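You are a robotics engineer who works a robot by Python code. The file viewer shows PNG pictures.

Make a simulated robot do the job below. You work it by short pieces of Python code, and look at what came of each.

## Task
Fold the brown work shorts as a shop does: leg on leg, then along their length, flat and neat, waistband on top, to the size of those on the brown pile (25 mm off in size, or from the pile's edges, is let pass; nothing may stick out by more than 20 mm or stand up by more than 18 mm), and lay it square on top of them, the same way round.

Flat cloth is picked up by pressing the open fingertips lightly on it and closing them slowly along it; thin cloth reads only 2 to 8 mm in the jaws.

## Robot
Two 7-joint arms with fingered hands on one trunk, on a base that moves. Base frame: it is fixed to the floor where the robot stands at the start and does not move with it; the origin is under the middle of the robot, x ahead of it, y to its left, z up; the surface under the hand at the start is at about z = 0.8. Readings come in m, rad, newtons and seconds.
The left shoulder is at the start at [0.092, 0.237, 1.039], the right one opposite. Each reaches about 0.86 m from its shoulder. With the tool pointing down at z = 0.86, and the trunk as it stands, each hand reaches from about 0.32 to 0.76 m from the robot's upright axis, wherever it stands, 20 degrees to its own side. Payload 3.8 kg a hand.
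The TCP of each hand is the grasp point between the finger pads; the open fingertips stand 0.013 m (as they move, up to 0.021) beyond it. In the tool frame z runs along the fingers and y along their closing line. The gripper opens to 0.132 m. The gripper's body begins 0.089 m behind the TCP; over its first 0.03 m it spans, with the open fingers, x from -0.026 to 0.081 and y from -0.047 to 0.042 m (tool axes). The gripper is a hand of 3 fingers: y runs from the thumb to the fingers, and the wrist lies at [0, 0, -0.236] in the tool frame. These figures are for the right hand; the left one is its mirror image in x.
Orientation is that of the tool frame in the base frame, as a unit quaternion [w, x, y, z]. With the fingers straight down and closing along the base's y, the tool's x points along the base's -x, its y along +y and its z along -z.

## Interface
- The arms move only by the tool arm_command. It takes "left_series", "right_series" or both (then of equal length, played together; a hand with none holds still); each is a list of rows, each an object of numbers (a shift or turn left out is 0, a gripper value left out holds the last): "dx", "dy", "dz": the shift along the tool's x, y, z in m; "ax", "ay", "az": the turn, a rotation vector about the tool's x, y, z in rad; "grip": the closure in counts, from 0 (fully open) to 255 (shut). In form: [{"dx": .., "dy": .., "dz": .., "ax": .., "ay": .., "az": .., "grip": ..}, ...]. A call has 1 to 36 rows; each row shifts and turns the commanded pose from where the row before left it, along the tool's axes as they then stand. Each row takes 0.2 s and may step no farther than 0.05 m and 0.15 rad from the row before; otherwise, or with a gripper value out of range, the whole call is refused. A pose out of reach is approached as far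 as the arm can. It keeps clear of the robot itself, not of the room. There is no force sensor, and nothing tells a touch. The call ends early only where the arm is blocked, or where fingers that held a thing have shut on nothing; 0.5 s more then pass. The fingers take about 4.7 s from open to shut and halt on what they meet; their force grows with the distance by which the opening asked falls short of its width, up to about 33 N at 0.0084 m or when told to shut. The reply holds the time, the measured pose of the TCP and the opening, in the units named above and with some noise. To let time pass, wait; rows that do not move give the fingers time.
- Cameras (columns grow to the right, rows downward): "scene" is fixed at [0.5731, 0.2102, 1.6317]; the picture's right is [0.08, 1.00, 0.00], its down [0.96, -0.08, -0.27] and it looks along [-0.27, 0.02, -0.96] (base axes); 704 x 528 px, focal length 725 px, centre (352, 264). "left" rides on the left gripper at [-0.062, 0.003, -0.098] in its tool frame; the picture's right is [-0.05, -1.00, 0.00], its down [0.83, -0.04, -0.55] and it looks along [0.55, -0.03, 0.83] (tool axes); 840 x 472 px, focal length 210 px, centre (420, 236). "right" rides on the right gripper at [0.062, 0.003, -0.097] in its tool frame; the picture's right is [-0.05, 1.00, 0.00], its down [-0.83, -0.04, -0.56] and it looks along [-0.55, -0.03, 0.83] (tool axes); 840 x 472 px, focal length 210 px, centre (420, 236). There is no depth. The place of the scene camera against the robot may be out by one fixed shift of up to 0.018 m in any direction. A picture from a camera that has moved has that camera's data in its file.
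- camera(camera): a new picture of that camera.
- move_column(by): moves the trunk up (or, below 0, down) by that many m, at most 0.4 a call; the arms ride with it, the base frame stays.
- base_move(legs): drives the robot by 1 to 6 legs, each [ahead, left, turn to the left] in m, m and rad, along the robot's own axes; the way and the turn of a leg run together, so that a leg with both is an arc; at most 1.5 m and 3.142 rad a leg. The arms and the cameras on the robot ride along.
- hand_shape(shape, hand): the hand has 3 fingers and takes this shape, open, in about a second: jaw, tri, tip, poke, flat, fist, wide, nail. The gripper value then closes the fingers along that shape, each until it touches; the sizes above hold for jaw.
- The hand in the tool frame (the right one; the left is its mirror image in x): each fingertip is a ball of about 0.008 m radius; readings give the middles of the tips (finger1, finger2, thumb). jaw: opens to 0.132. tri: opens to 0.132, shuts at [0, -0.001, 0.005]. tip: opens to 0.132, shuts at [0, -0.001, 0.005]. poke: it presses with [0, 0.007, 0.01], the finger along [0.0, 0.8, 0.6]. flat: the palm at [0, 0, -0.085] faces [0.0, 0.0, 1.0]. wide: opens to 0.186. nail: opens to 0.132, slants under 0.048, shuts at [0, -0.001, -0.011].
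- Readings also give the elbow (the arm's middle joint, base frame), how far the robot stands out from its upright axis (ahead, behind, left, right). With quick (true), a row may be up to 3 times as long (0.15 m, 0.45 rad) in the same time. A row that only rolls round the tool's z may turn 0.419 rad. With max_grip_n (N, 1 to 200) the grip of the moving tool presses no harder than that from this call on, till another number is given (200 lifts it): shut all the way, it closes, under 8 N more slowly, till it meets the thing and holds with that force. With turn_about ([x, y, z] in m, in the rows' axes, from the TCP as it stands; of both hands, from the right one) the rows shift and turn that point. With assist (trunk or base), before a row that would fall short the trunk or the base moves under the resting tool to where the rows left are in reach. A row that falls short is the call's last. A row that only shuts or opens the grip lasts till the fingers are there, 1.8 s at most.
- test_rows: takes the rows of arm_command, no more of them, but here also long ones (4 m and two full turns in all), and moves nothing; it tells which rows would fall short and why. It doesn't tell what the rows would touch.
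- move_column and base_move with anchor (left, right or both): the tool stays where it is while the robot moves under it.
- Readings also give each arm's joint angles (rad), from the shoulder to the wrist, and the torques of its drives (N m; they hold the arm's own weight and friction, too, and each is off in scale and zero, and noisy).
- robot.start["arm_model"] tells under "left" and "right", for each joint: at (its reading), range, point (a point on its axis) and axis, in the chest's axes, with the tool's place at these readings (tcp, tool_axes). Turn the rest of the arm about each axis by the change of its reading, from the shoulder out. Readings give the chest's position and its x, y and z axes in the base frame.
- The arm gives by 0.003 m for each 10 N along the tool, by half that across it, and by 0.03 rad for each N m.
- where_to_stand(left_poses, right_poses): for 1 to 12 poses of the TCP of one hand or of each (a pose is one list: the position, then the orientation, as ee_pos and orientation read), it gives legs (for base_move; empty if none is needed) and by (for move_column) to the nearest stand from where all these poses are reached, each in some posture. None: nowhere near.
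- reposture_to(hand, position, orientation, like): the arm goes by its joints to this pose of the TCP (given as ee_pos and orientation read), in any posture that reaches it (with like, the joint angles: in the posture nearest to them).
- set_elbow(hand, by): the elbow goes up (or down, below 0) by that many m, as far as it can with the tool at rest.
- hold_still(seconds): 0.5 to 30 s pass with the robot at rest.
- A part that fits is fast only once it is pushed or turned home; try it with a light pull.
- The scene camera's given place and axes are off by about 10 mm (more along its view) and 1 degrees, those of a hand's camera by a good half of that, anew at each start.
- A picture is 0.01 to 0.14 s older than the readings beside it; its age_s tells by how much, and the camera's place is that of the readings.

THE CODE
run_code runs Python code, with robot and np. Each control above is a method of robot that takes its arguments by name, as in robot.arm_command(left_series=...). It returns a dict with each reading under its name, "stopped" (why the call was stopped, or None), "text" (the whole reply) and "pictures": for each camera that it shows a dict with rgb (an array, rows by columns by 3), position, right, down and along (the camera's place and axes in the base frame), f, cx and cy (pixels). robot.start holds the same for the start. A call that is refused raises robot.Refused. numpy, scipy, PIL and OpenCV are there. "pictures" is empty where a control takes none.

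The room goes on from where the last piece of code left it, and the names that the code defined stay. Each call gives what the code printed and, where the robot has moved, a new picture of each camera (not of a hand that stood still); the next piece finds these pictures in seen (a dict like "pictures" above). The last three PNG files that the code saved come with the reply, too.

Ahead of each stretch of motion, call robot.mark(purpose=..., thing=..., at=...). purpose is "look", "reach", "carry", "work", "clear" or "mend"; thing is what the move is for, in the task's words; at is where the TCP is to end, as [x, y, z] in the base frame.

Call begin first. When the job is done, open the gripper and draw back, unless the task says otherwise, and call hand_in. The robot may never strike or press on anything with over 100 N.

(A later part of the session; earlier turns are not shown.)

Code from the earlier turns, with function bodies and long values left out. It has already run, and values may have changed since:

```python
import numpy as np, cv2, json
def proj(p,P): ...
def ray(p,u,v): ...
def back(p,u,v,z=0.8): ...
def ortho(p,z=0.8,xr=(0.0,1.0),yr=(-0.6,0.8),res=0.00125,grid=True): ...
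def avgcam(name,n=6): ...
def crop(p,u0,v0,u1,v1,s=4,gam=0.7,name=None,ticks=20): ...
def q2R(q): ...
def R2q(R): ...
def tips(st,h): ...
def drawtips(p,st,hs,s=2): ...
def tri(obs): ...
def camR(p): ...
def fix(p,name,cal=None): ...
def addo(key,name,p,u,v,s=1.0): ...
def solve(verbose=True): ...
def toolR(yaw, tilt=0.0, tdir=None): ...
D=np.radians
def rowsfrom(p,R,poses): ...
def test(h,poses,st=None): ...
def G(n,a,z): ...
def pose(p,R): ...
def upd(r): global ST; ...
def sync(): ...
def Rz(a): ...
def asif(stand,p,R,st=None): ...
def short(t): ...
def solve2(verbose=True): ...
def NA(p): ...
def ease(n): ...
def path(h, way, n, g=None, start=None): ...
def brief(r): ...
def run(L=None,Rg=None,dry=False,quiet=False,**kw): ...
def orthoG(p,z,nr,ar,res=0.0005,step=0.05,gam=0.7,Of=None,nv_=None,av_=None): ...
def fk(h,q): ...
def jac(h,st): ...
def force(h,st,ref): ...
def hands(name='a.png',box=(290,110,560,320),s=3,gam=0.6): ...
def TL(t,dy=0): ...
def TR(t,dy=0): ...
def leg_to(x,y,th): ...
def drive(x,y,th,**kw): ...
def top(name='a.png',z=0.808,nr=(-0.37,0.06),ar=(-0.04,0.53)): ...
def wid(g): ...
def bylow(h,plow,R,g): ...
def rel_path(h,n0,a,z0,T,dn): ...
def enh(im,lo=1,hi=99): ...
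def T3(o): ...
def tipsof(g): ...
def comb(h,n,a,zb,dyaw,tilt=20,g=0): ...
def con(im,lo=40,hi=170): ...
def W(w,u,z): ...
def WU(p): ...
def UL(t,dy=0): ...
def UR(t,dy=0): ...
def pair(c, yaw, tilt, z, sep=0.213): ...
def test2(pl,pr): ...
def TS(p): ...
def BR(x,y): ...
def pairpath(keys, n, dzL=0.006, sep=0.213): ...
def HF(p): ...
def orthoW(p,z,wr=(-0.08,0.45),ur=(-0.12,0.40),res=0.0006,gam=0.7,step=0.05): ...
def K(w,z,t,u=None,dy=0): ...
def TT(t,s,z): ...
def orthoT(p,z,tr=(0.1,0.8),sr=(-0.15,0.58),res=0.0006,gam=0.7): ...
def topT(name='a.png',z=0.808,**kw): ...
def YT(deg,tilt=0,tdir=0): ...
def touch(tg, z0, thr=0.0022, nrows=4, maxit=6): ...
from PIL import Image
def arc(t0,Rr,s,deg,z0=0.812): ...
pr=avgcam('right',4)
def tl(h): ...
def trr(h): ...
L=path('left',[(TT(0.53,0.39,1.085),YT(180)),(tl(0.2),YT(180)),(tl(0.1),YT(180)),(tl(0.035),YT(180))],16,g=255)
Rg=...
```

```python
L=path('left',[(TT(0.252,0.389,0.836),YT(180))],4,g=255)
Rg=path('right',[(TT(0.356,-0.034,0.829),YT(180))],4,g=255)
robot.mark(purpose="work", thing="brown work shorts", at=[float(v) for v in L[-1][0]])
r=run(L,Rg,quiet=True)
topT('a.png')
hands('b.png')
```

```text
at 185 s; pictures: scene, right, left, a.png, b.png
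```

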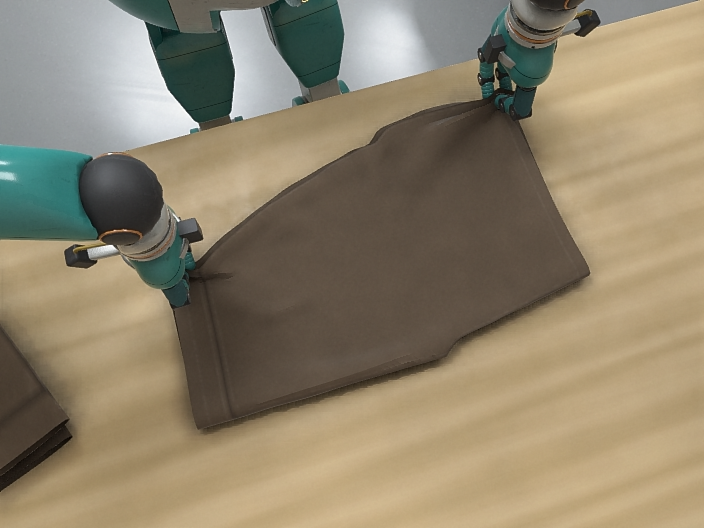

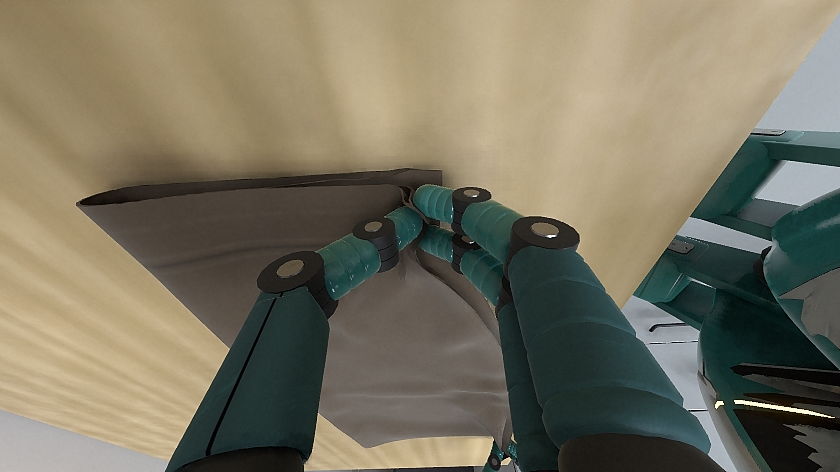

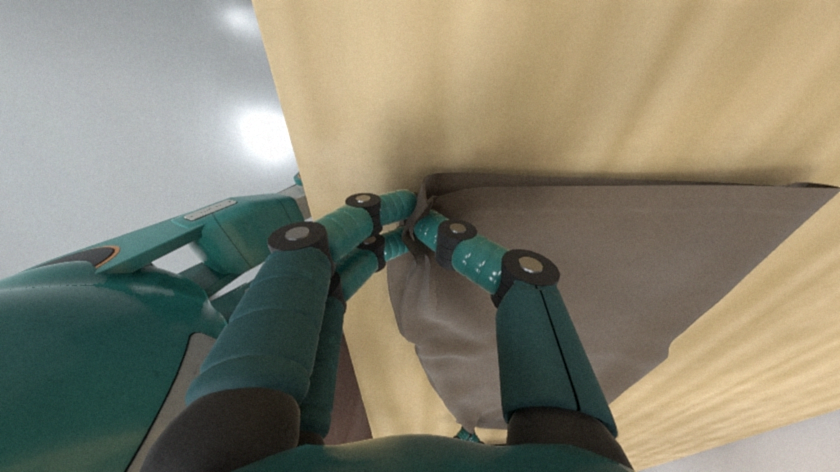

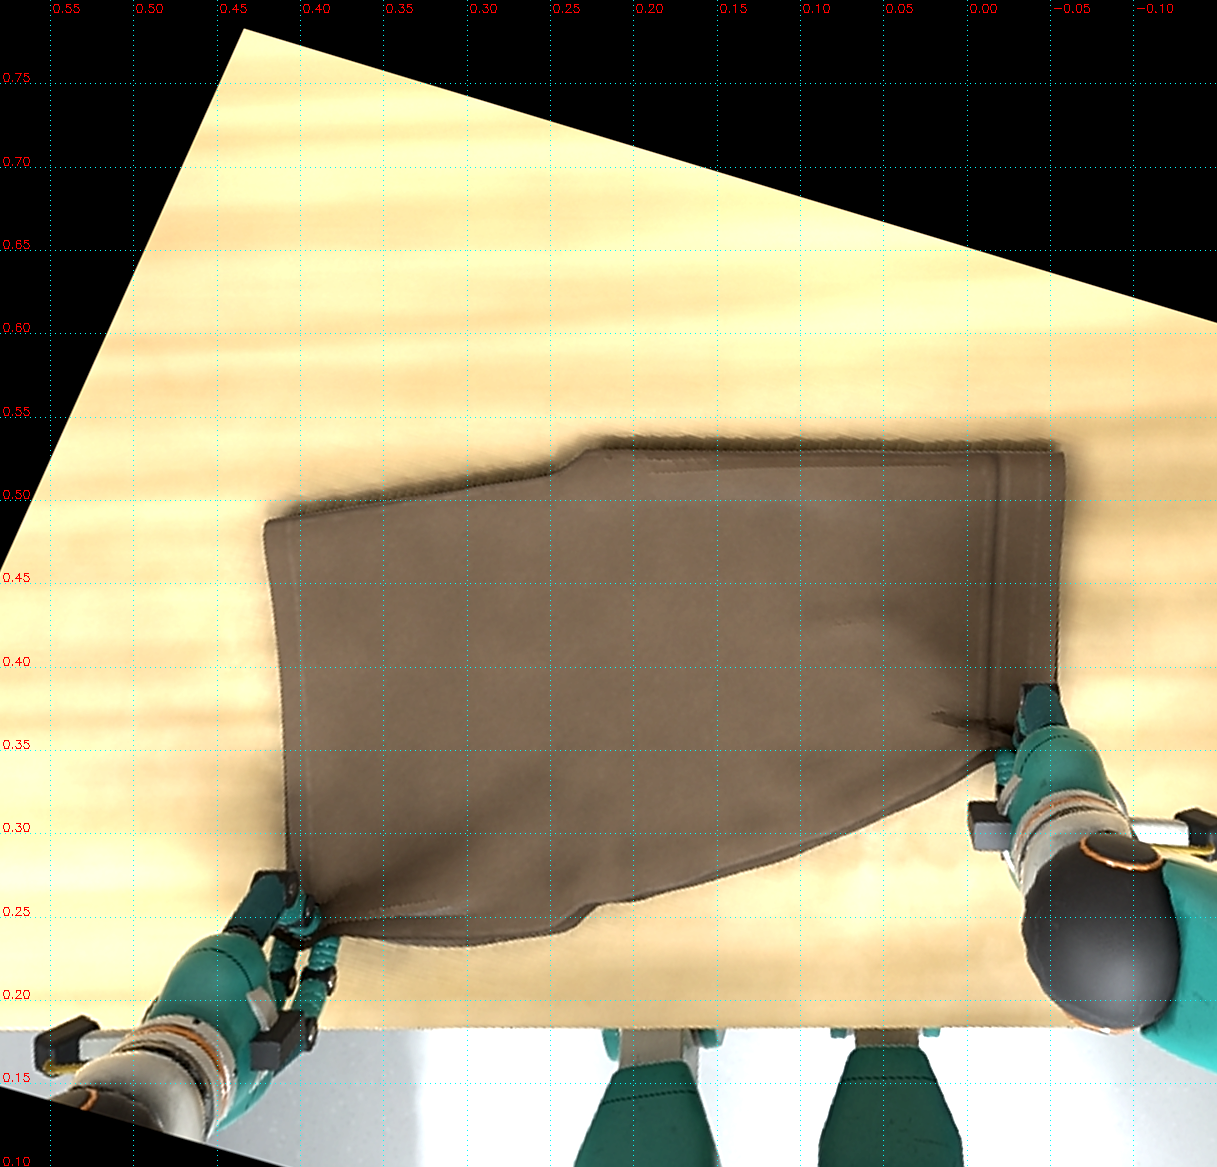

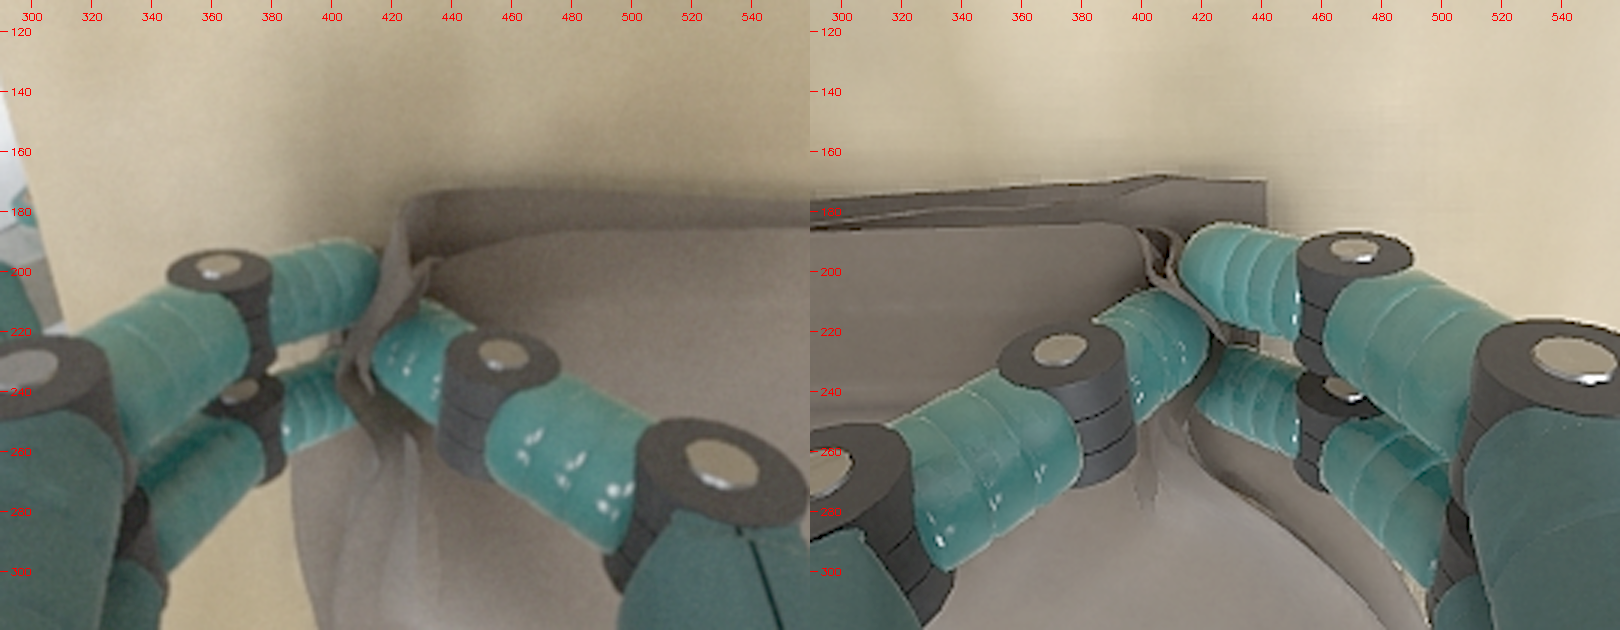

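```python
robot.mark(purpose="clear", thing="brown work shorts", at=[float(v) for v in TT(0.26,0.385,0.9)])
L=[(TT(0.252-d,0.389,0.836),YT(180),g) for d,g in ((0.0,240),(0.002,228),(0.005,216),(0.008,205))]
Rg=[(TT(0.356-d,-0.034,0.829),YT(180),g) for d,g in ((0.0,240),(0.002,228),(0.005,216),(0.008,205))]
L+=path('left',[(TT(0.243,0.389,0.865),YT(180)),(TT(0.26,0.385,0.9),YT(176))],4,g=195,start=L[-1][:2])
Rg+=path('right',[(TT(0.347,-0.034,0.858),YT(180)),(TT(0.345,-0.03,0.89),YT(184))],4,g=195,start=Rg[-1][:2])
r=run(L,Rg)
topT('a.png')
hands('b.png')
```

```text
t=188.0 stopped=None base=[-0.0682, 0.1153, 0.282] chest=[-0.0554, 0.1203, 1.1482]
 left p=[0.1765, 0.4304, 0.9009] err=[ 1.9 -0.1  0.9] rot=[-0.     0.003  0.001] w=0.029 tips=[[-0.0119, 0.0231, 0.0058], [0.0122, 0.0235, 0.0061], [-0.0009, -0.0235, 0.0037]]
    q=[1.553, 1.48, -1.316, 2.456, -1.587, 1.367, 1.196] tq=[9.67, 4.61, 5.74, -0.06, 0.05, 0.08, -0.02] elbow=[0.0081, 0.6689, 1.1989]
 right p=[0.3437, 0.0406, 0.8894] err=[-0.  -1.5 -0.6] rot=[ 0.     0.    -0.002] w=0.0308 tips=[[0.0118, 0.0242, 0.0047], [-0.0117, 0.0251, 0.0049], [0.0002, -0.0246, 0.0041]]
    q=[2.026, 1.241, -1.861, 2.244, -1.517, 1.11, 1.356] tq=[12.07, 3.88, 4.97, -0.07, 0.33, 0.02, 0.12] elbow=[0.3309, -0.2281, 1.2561]
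at 188 s; pictures: scene, right, left, a.png, b.png
```

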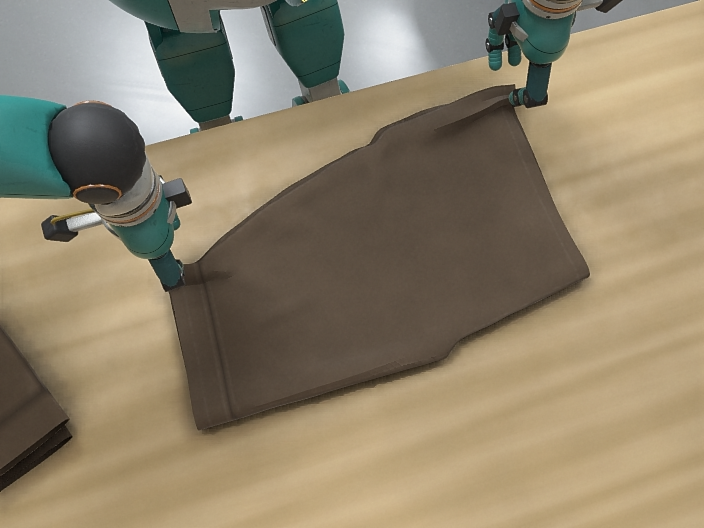

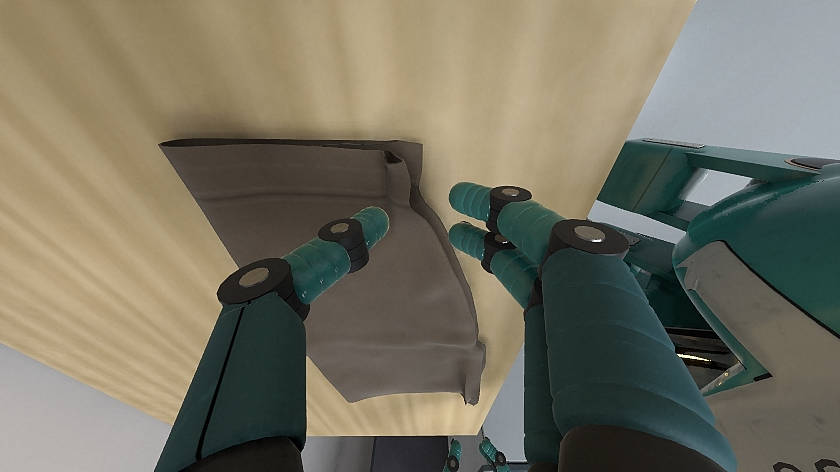

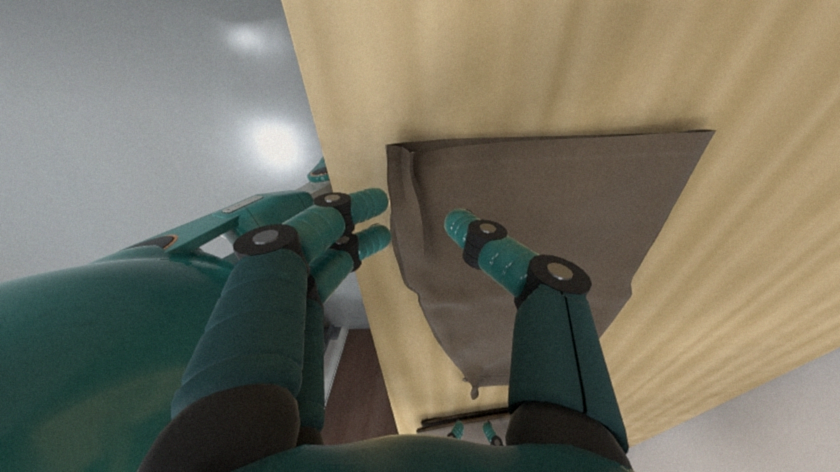

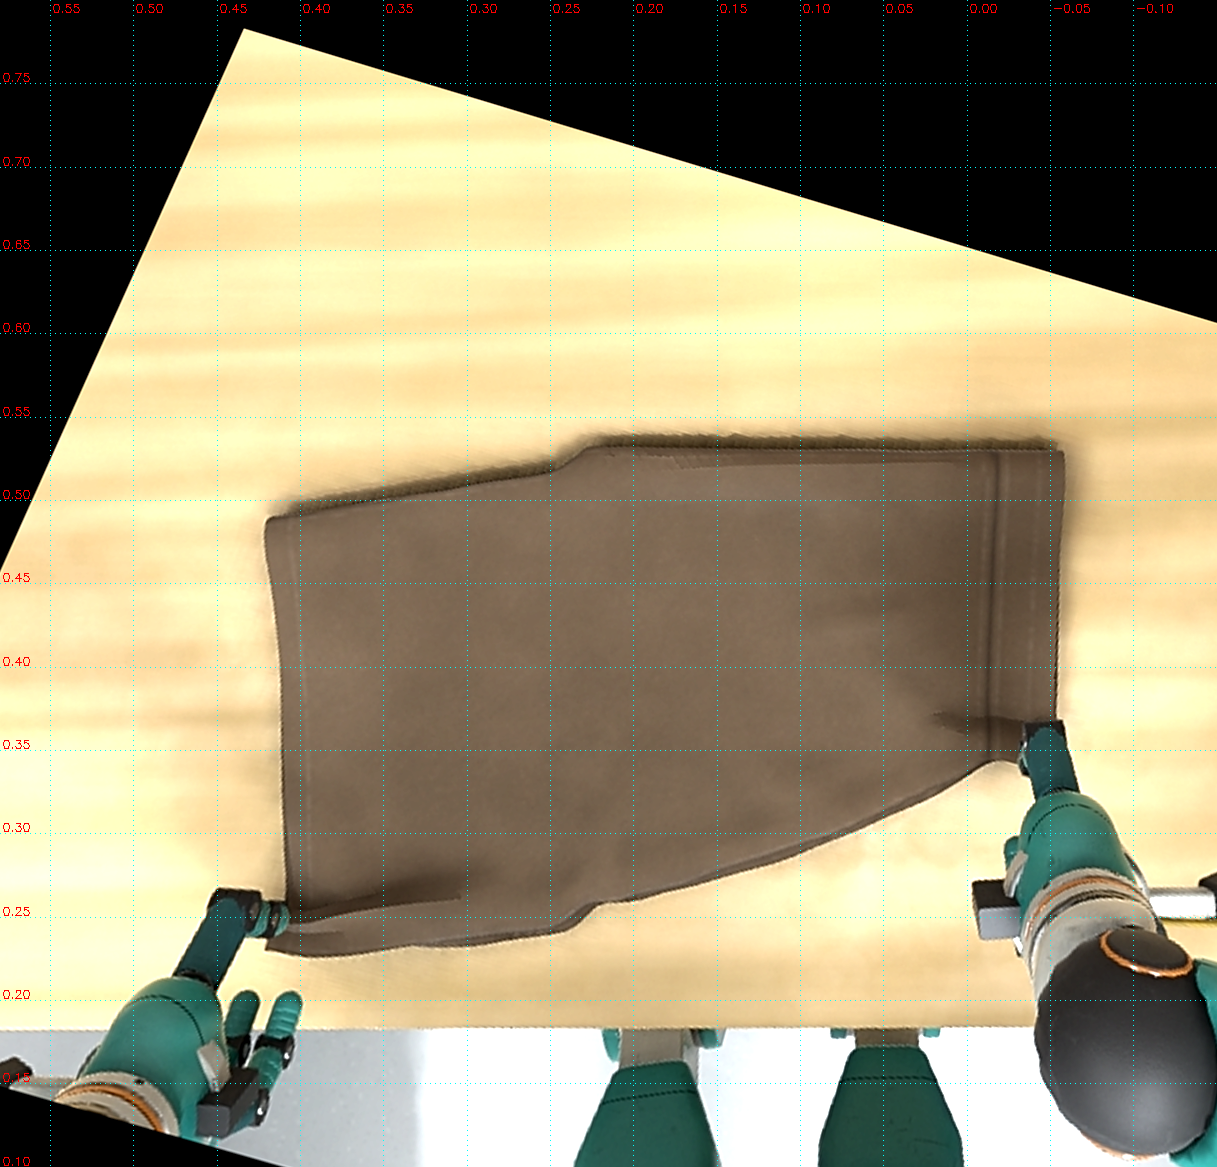

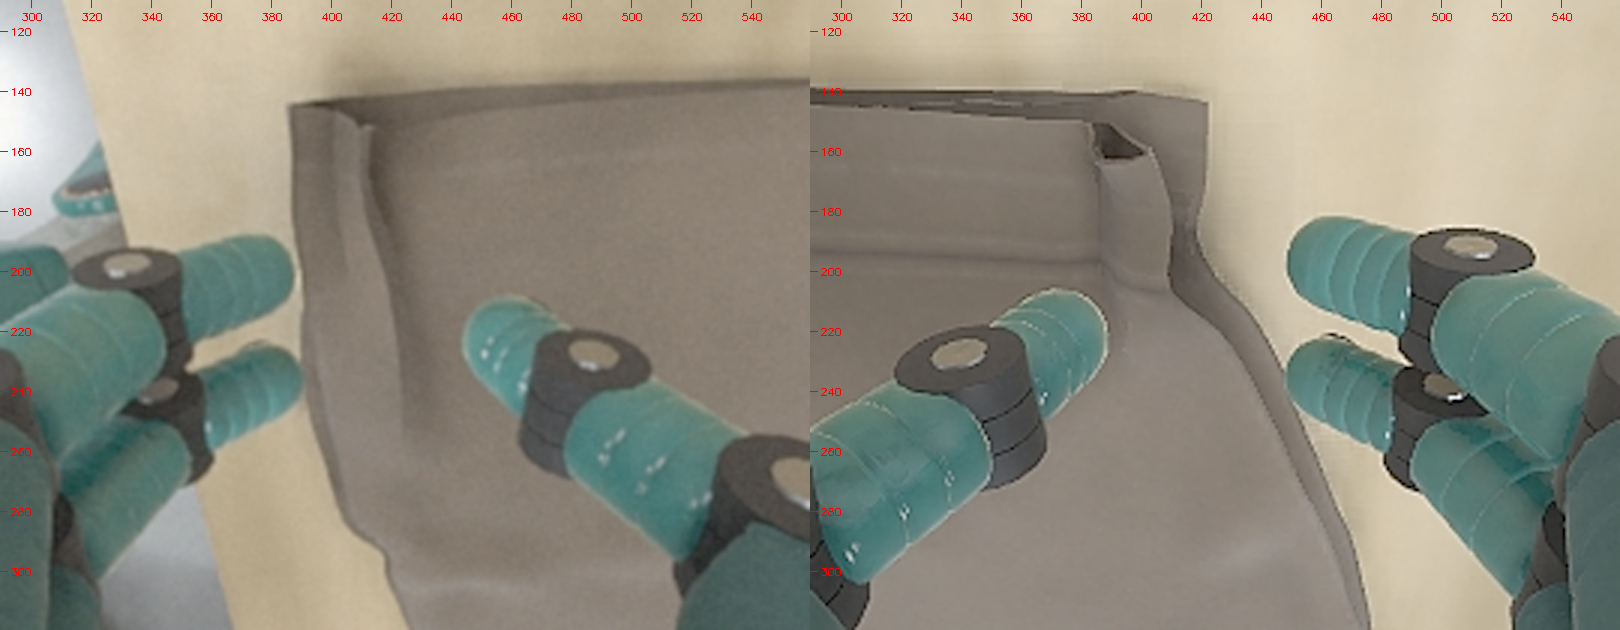

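```python
pl=avgcam('left',16); fl=fix(pl,'left'); pr=avgcam('right',12); fr=fix(pr,'right'); ps=avgcam('scene',8); fs=fix(ps,'scene')
crop(pl,430,350,530,420,s=14,gam=0.55,name='a.png',ticks=10)
crop(pr,360,125,450,245,s=10,gam=0.55,name='b.png',ticks=10)
crop(pr,320,320,510,420,s=8,gam=0.55,name='c.png',ticks=10)
```

```text
at 188 s; pictures: a.png, b.png, c.png
```

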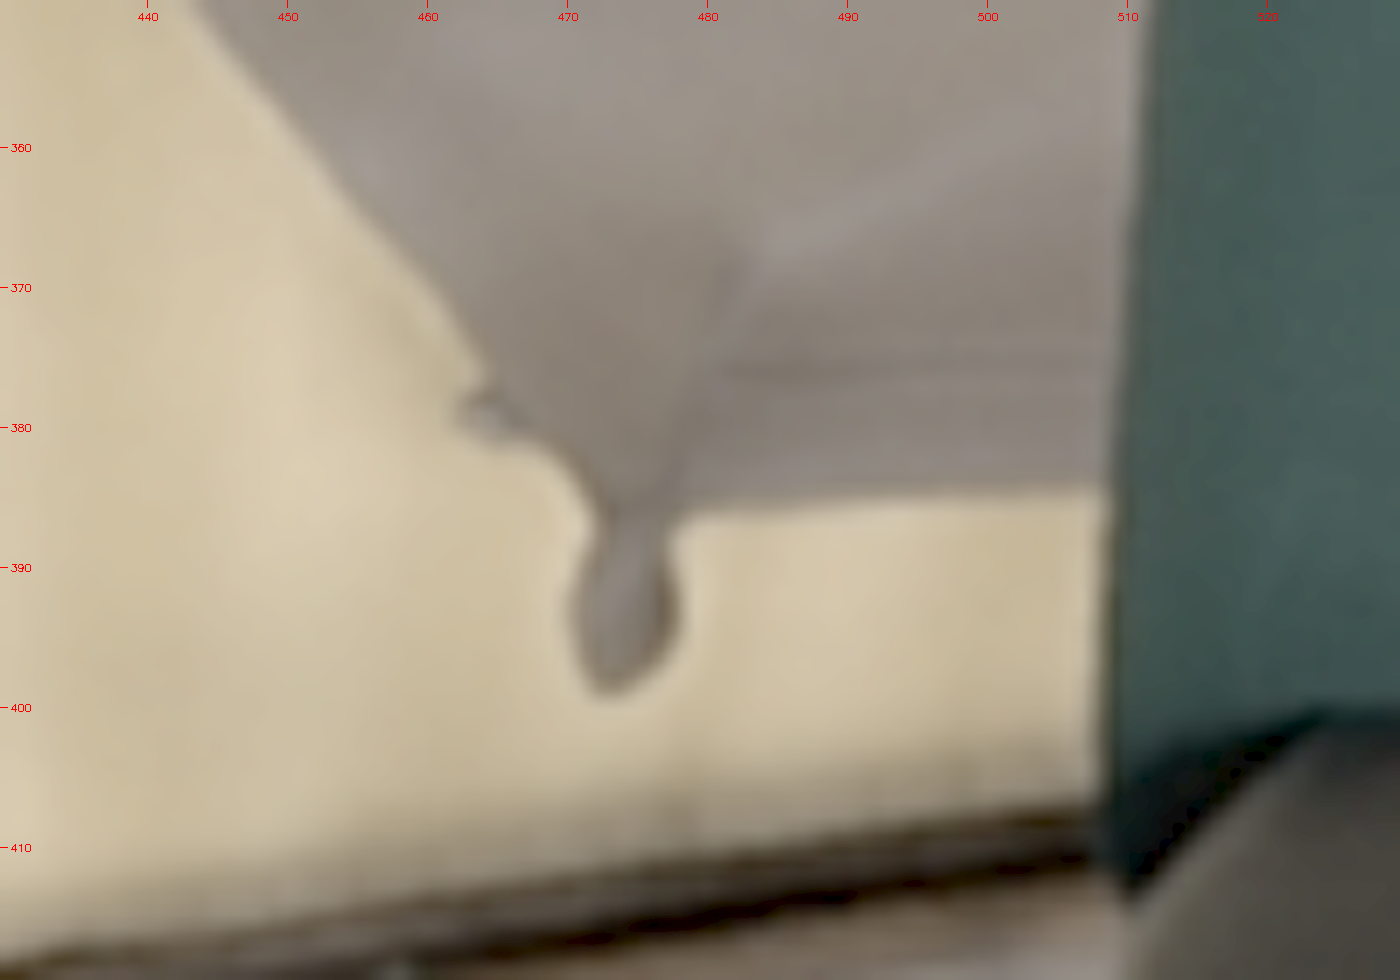

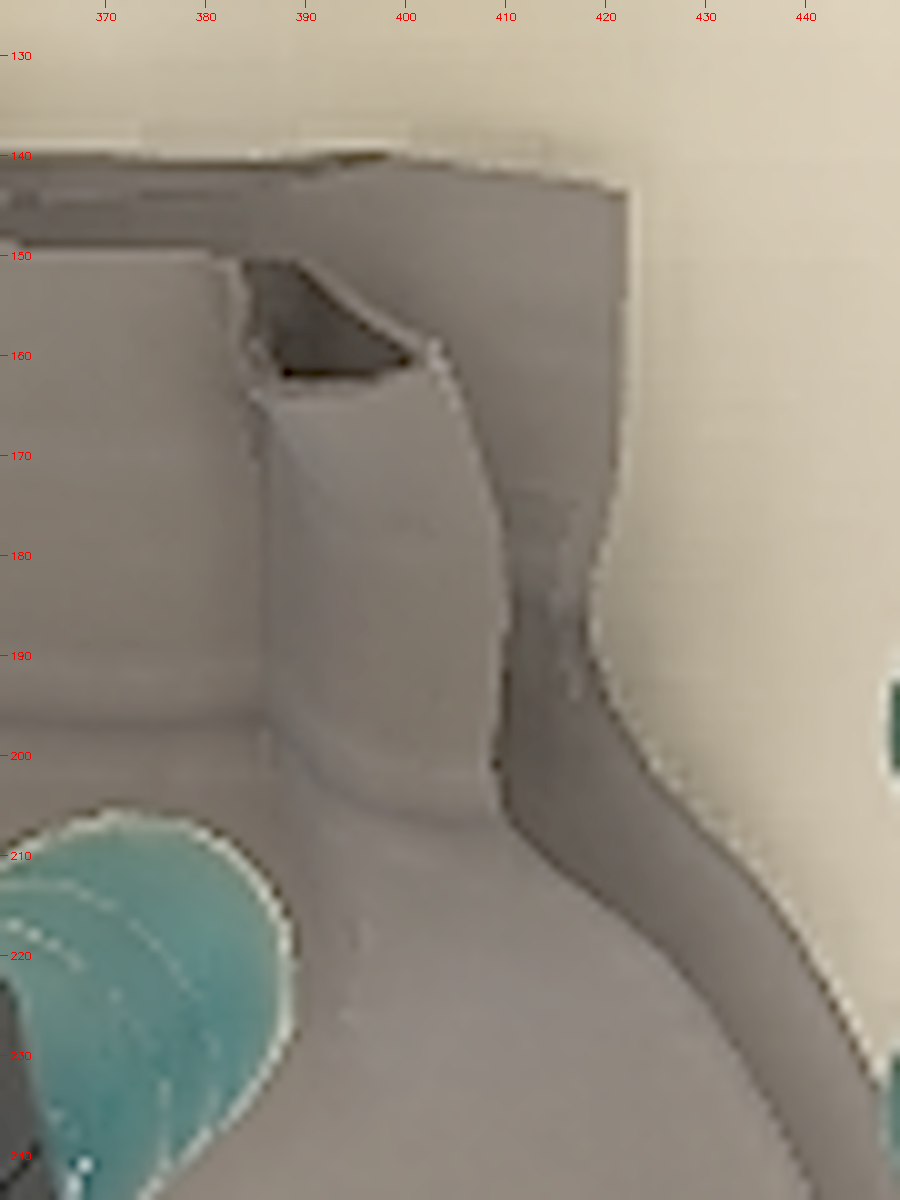

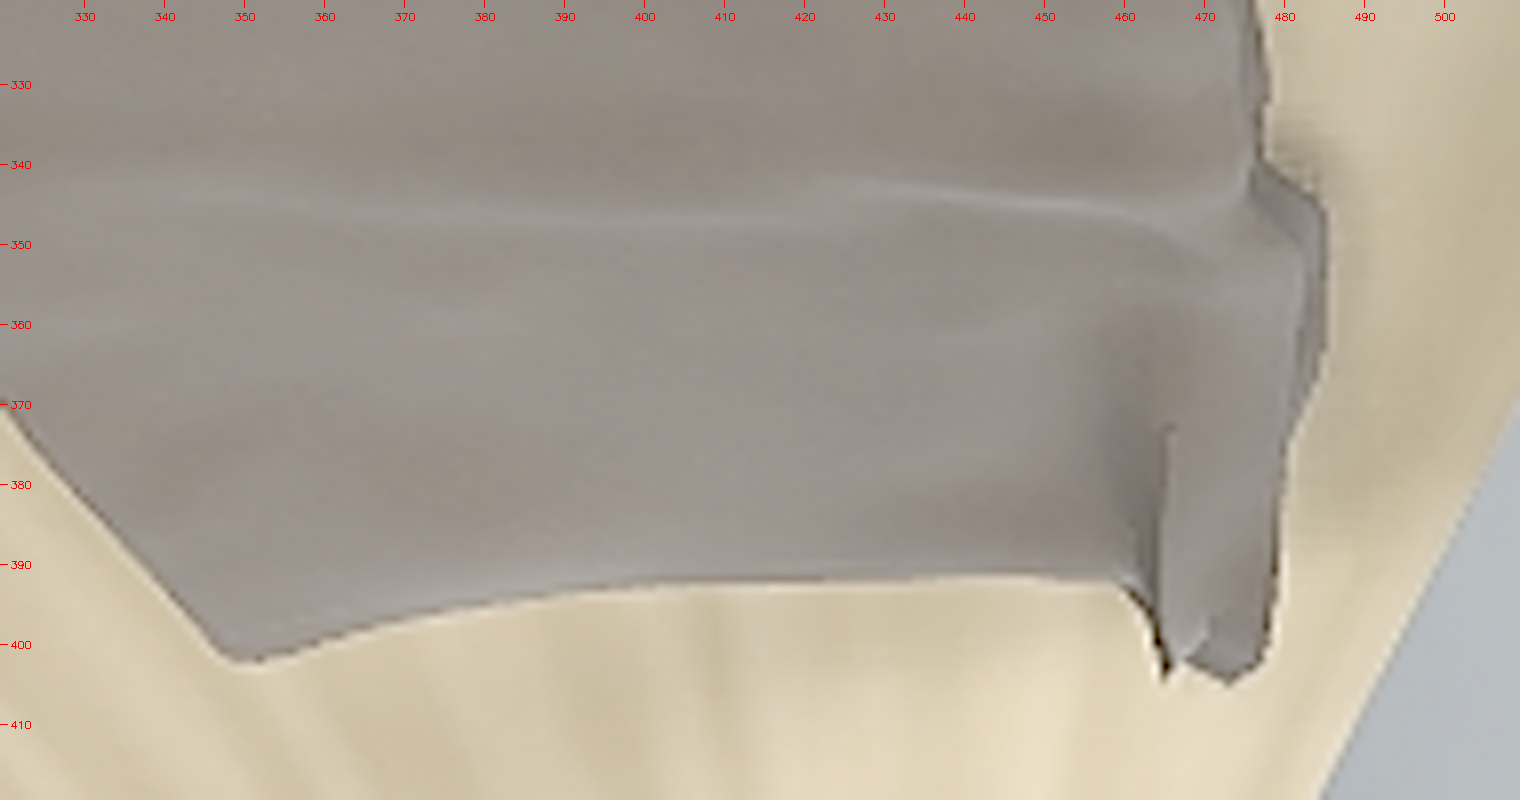

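```python
def ats(p,u,v,s):
    a=np.array(TS(back(p,u,v,z=0.8)),float); 
    o=np.array(p['position']); d=np.array(p['along'])+np.array(p['right'])*(u-p['cx'])/p['f']+np.array(p['down'])*(v-p['cy'])/p['f']
    sv=TT(0,1,0)-TT(0,0,0)
    k=(s-o@sv)/(d@sv)
    return TS(o+k*d)
for nm,uv in [('wb',(480,386)),('wb2',(505,384.5)),('strip',(473,399)),('Lcorner',(464,381))]: print(nm,ats(fl,*uv,-0.053))
for nm,uv in [('hem',(440,391.5)),('hem2',(400,392.5)),('strip',(473,405)),('inner',(350,402))]: print(nm,ats(fr,*uv,0.41))
```

```text
wb [ 0.377 -0.053  0.811]
wb2 [ 0.428 -0.053  0.809]
strip [ 0.358 -0.053  0.833]
Lcorner [ 0.346 -0.053  0.802]
hem [0.302 0.41  0.808]
hem2 [0.382 0.41  0.811]
strip [0.24  0.41  0.829]
inner [0.477 0.41  0.828]
at 188 s; pictures: none, as the robot has not moved
```

```python
robot.mark(purpose="work", thing="brown work shorts", at=[float(v) for v in TT(0.39,-0.031,0.8165)])
g0=238
h0=(wid(g0)+0.016)/2
print(h0)
tthL,tthR=0.300,0.404
L=path('left',[(TT(tthL-h0-0.002,0.388,0.875),YT(180)),(TT(tthL-h0,0.388,0.845),YT(180)),(TT(tthL-h0,0.388,0.825),YT(180))],7,g=g0)
Rg=path('right',[(TT(tthR-h0-0.004,-0.031,0.872),YT(180)),(TT(tthR-h0,-0.031,0.842),YT(180)),(TT(tthR-h0,-0.031,0.8195),YT(180))],7,g=g0)
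print([TS(x[0]) for x in Rg])
r=run(L,Rg)
hands('b.png')
```

```text
0.0124
[array([ 0.358, -0.03 ,  0.889]), array([ 0.374, -0.031,  0.884]), array([ 0.386, -0.031,  0.875]), array([ 0.39 , -0.031,  0.862]), array([ 0.391, -0.031,  0.843]), array([ 0.391, -0.031,  0.829]), array([ 0.391, -0.031,  0.82 ])]
t=189.9 stopped=None base=[-0.0682, 0.1153, 0.282] chest=[-0.0558, 0.1201, 1.148]
 left p=[0.202, 0.4388, 0.8259] err=[ 1.  -0.3  0.9] rot=[-0.     0.003  0.002] w=0.008 tips=[[-0.0121, 0.0119, 0.006], [0.012, 0.0126, 0.0048], [-0.0002, -0.0135, 0.004]]
    q=[1.426, 1.361, -1.415, 2.306, -1.787, 1.271, 1.232] tq=[9.64, 5.9, 5.58, 1.02, -0.01, -0.03, -0.04] elbow=[0.0309, 0.665, 1.1572]
 right p=[0.3897, 0.0492, 0.82] err=[ 0.2 -1.6  0.5] rot=[-0.002  0.001  0.007] w=0.0091 tips=[[0.0118, 0.012, 0.0049], [-0.012, 0.0132, 0.0042], [-0.0002, -0.013, 0.0038]]
    q=[1.885, 1.114, -1.904, 2.016, -1.59, 1.009, 1.326] tq=[12.39, 4.79, 4.23, -0.1, 0.24, -0.22, 0.17] elbow=[0.3532, -0.2001, 1.2159]
at 190 s; pictures: scene, right, left, b.png
```

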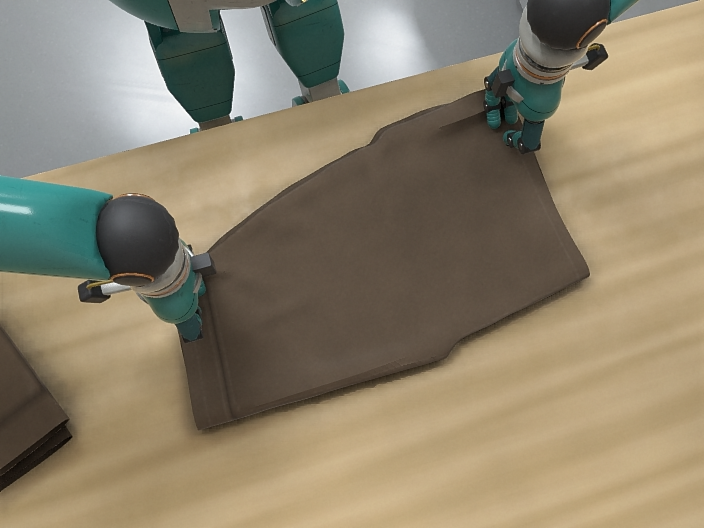

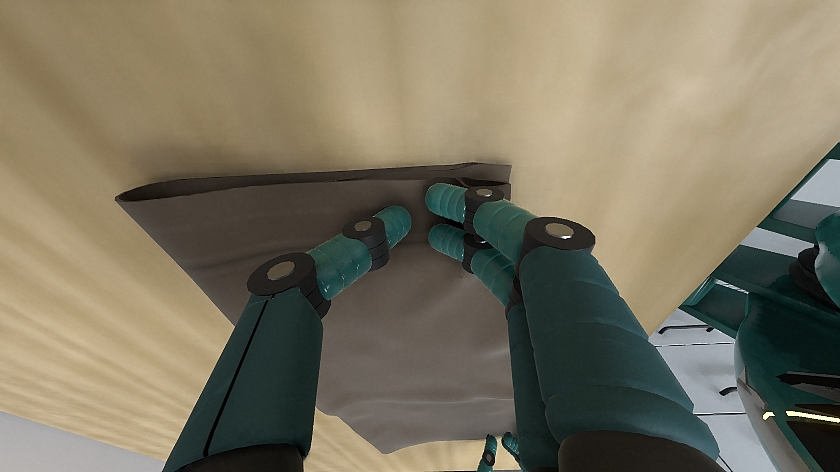

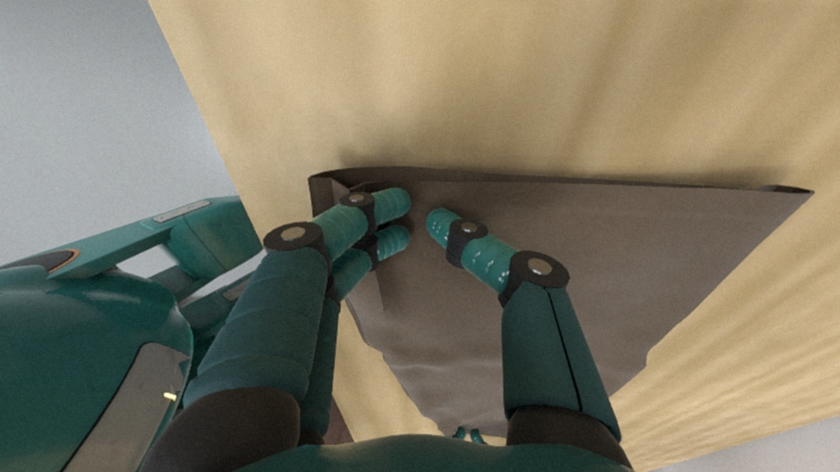

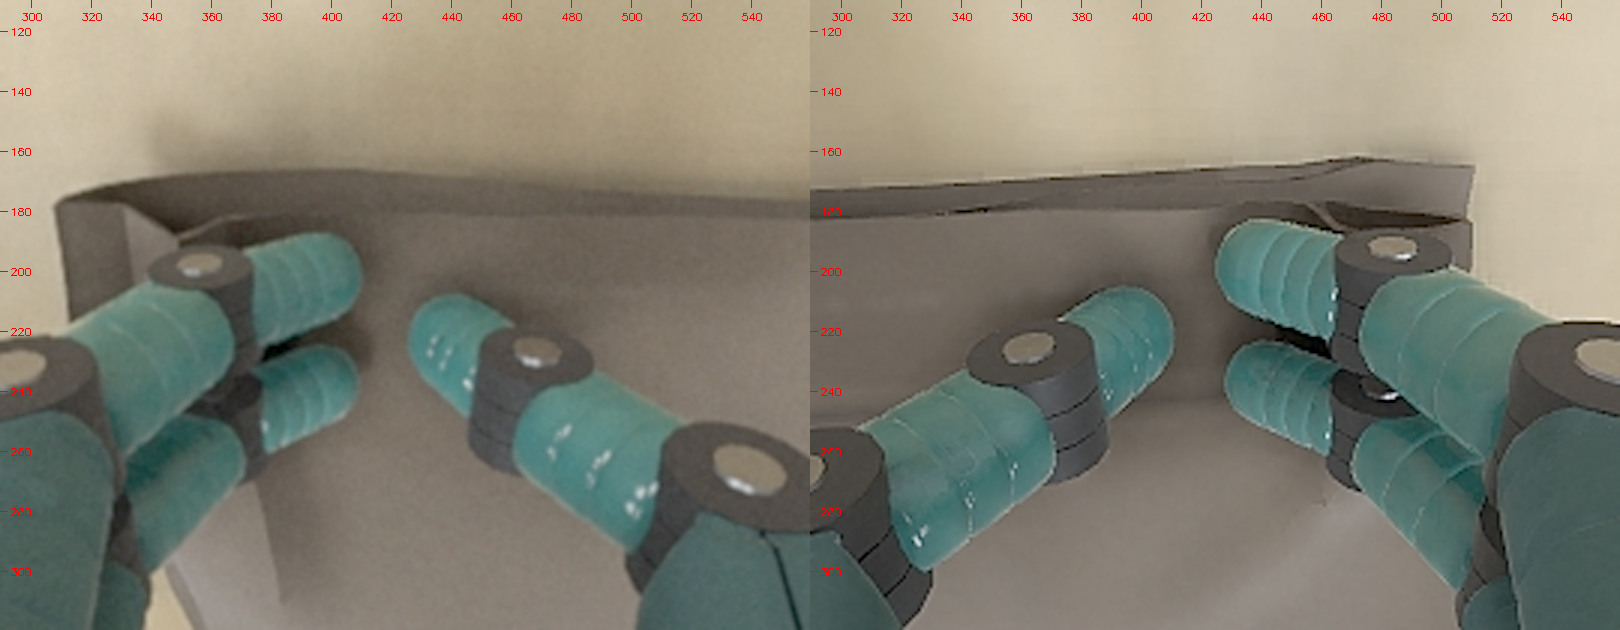

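```python
n=9
L=[(TT(tthL-h0,0.388,0.8225),YT(180),g0)]; Rg=[(TT(tthR-h0,-0.031,0.8165),YT(180),g0)]
for i in range(1,n+1):
    f=i/n; f2=max(0,(i-0.5)/n) if i<n else 1
    gl=g0+(155-g0)*f; gr=g0+(168-g0)*f
    L.append((TT(tthL-(wid(gl)+0.016)/2,0.388,0.8222),YT(180),int(round(gl))))
    Rg.append((TT(tthR-(wid(gr)+0.016)/2,-0.031,0.8163),YT(180),int(round(gr))))
L+=[L[-1]]*2; Rg+=[Rg[-1]]*2
r=run(L,Rg)
hands('a.png')
robot.mark(purpose="clear", thing="brown work shorts", at=[float(v) for v in TT(0.36,-0.02,0.885)])
L=path('left',[(L[-1][0]+[0,0,0.025],YT(180)),(TT(0.275,0.38,0.895),YT(176))],4,g=155)
Rg=path('right',[(Rg[-1][0]+[0,0,0.025],YT(180)),(TT(0.36,-0.025,0.885),YT(184))],4,g=168)
r=run(L,Rg,quiet=True)
hands('b.png')
pl=avgcam('left',12); fl=fix(pl,'left'); pr=avgcam('right',12); fr=fix(pr,'right')
a=np.array(crop(pl,400,340,540,420,s=6,gam=0.55,ticks=10)); b_=np.array(crop(pr,340,340,540,420,s=6,gam=0.55,ticks=10))
Image.fromarray(np.concatenate([a,b_],1).astype(np.uint8)).save('c.png')
```

```text
t=192.8 stopped=None base=[-0.0682, 0.1153, 0.282] chest=[-0.0557, 0.1204, 1.1479]
 left p=[0.181, 0.4346, 0.8234] err=[ 1.  -0.1  1.2] rot=[-0.     0.003  0.001] w=0.0364 tips=[[-0.0121, 0.026, 0.005], [0.0118, 0.0253, 0.0046], [0.0002, -0.0228, 0.0035]]
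    q=[1.4, 1.388, -1.417, 2.377, -1.827, 1.269, 1.281] tq=[9.66, 5.65, 5.29, 1.06, 0.04, 0.03, 0.0] elbow=[0.022, 0.668, 1.1561]
 right p=[0.3724, 0.046, 0.8178] err=[ 0.6 -1.   1.5] rot=[ 0.002 -0.001 -0.003] w=0.0325 tips=[[0.012, 0.025, 0.0048], [-0.0115, 0.0242, 0.0051], [0.0002, -0.0231, 0.0029]]
    q=[1.88, 1.129, -1.909, 2.084, -1.641, 1.004, 1.401] tq=[11.03, 3.83, 3.1, 0.23, 0.32, 0.02, 0.08] elbow=[0.3522, -0.2051, 1.215]
at 194 s; pictures: scene, right, left, a.png, b.png
```

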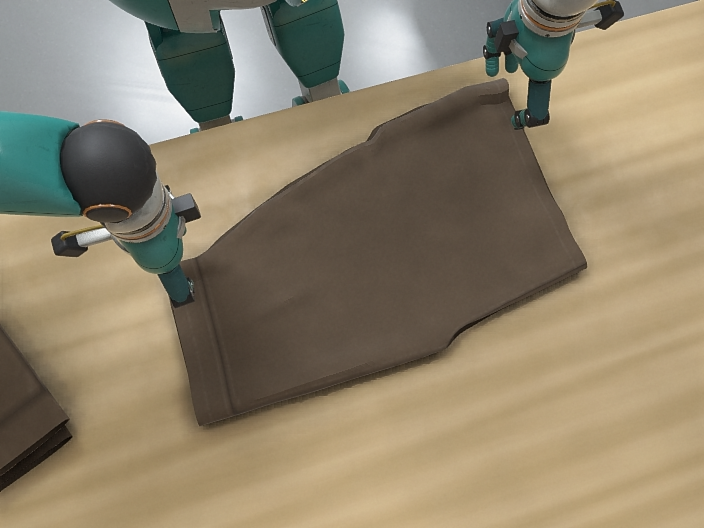

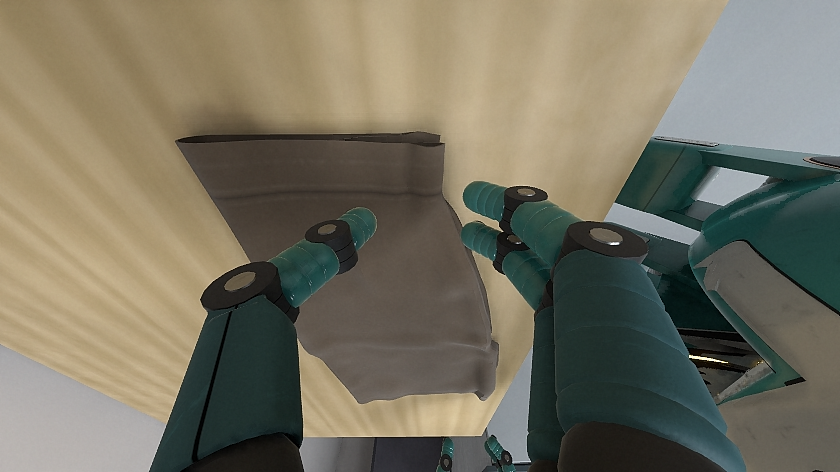

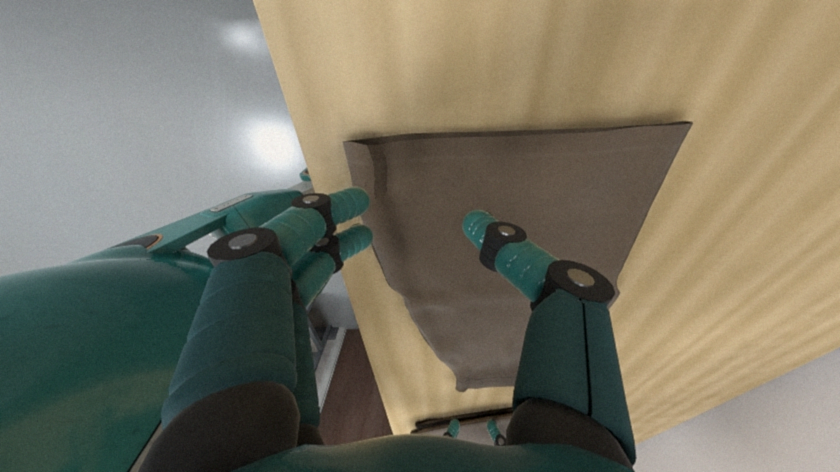

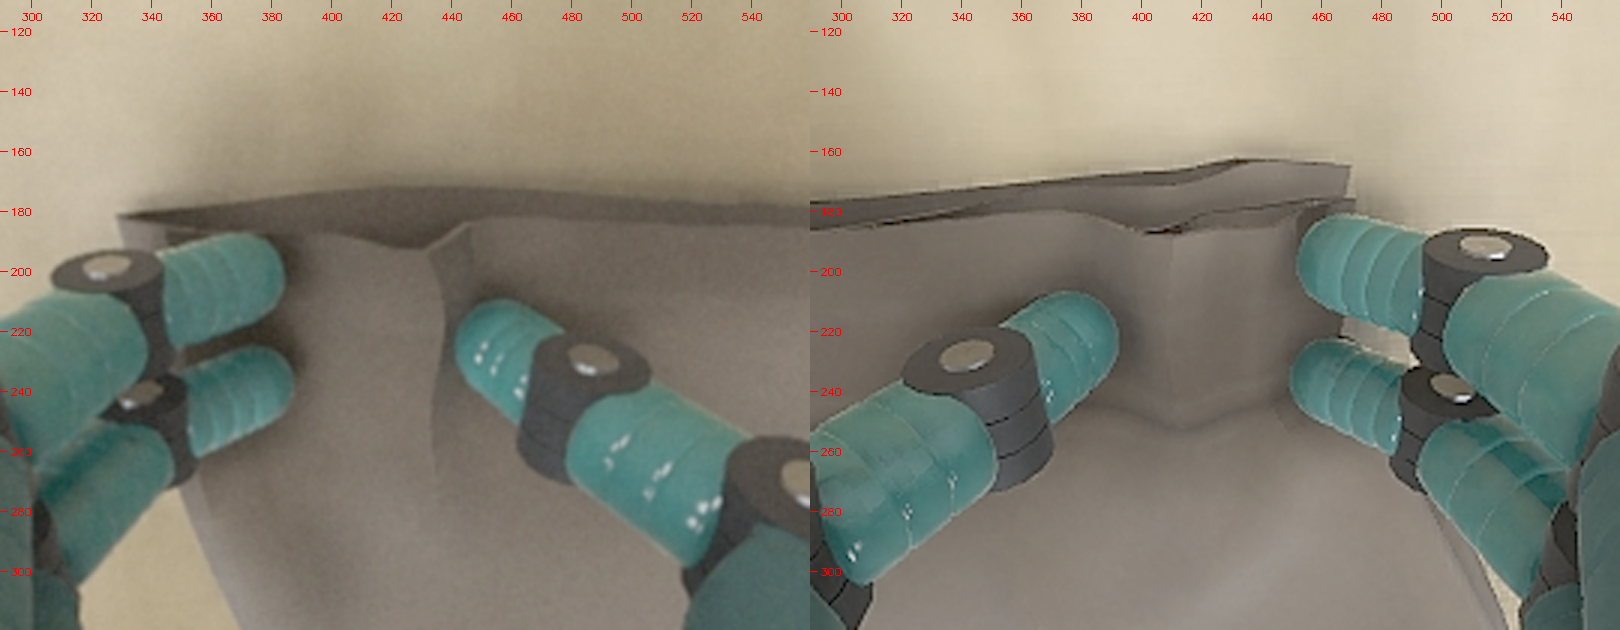

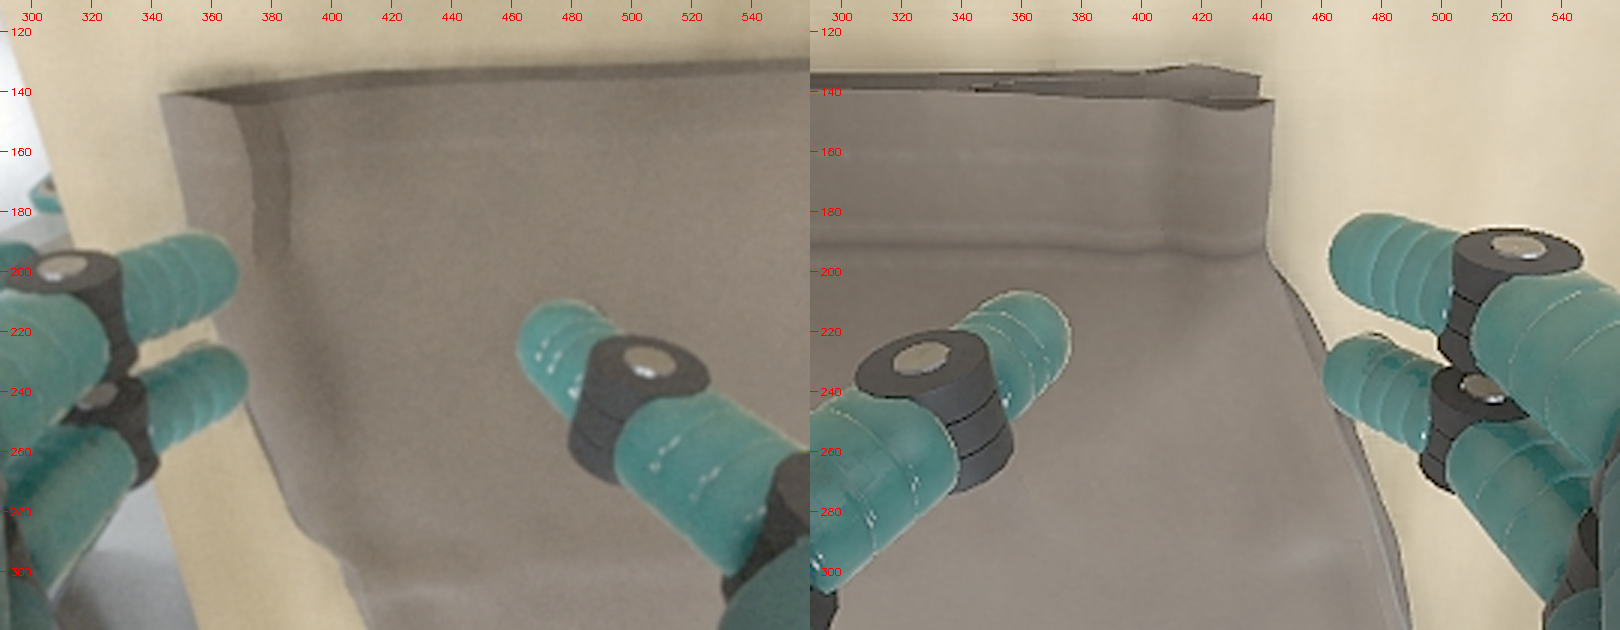

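```python
topT('a.png',z=0.812)
crop(pl,400,340,540,420,s=10,gam=0.55,ticks=10,name='b.png')
crop(pr,280,300,520,420,s=6,gam=0.55,ticks=10,name='c.png')
```

```text
at 194 s; pictures: a.png, b.png, c.png
```

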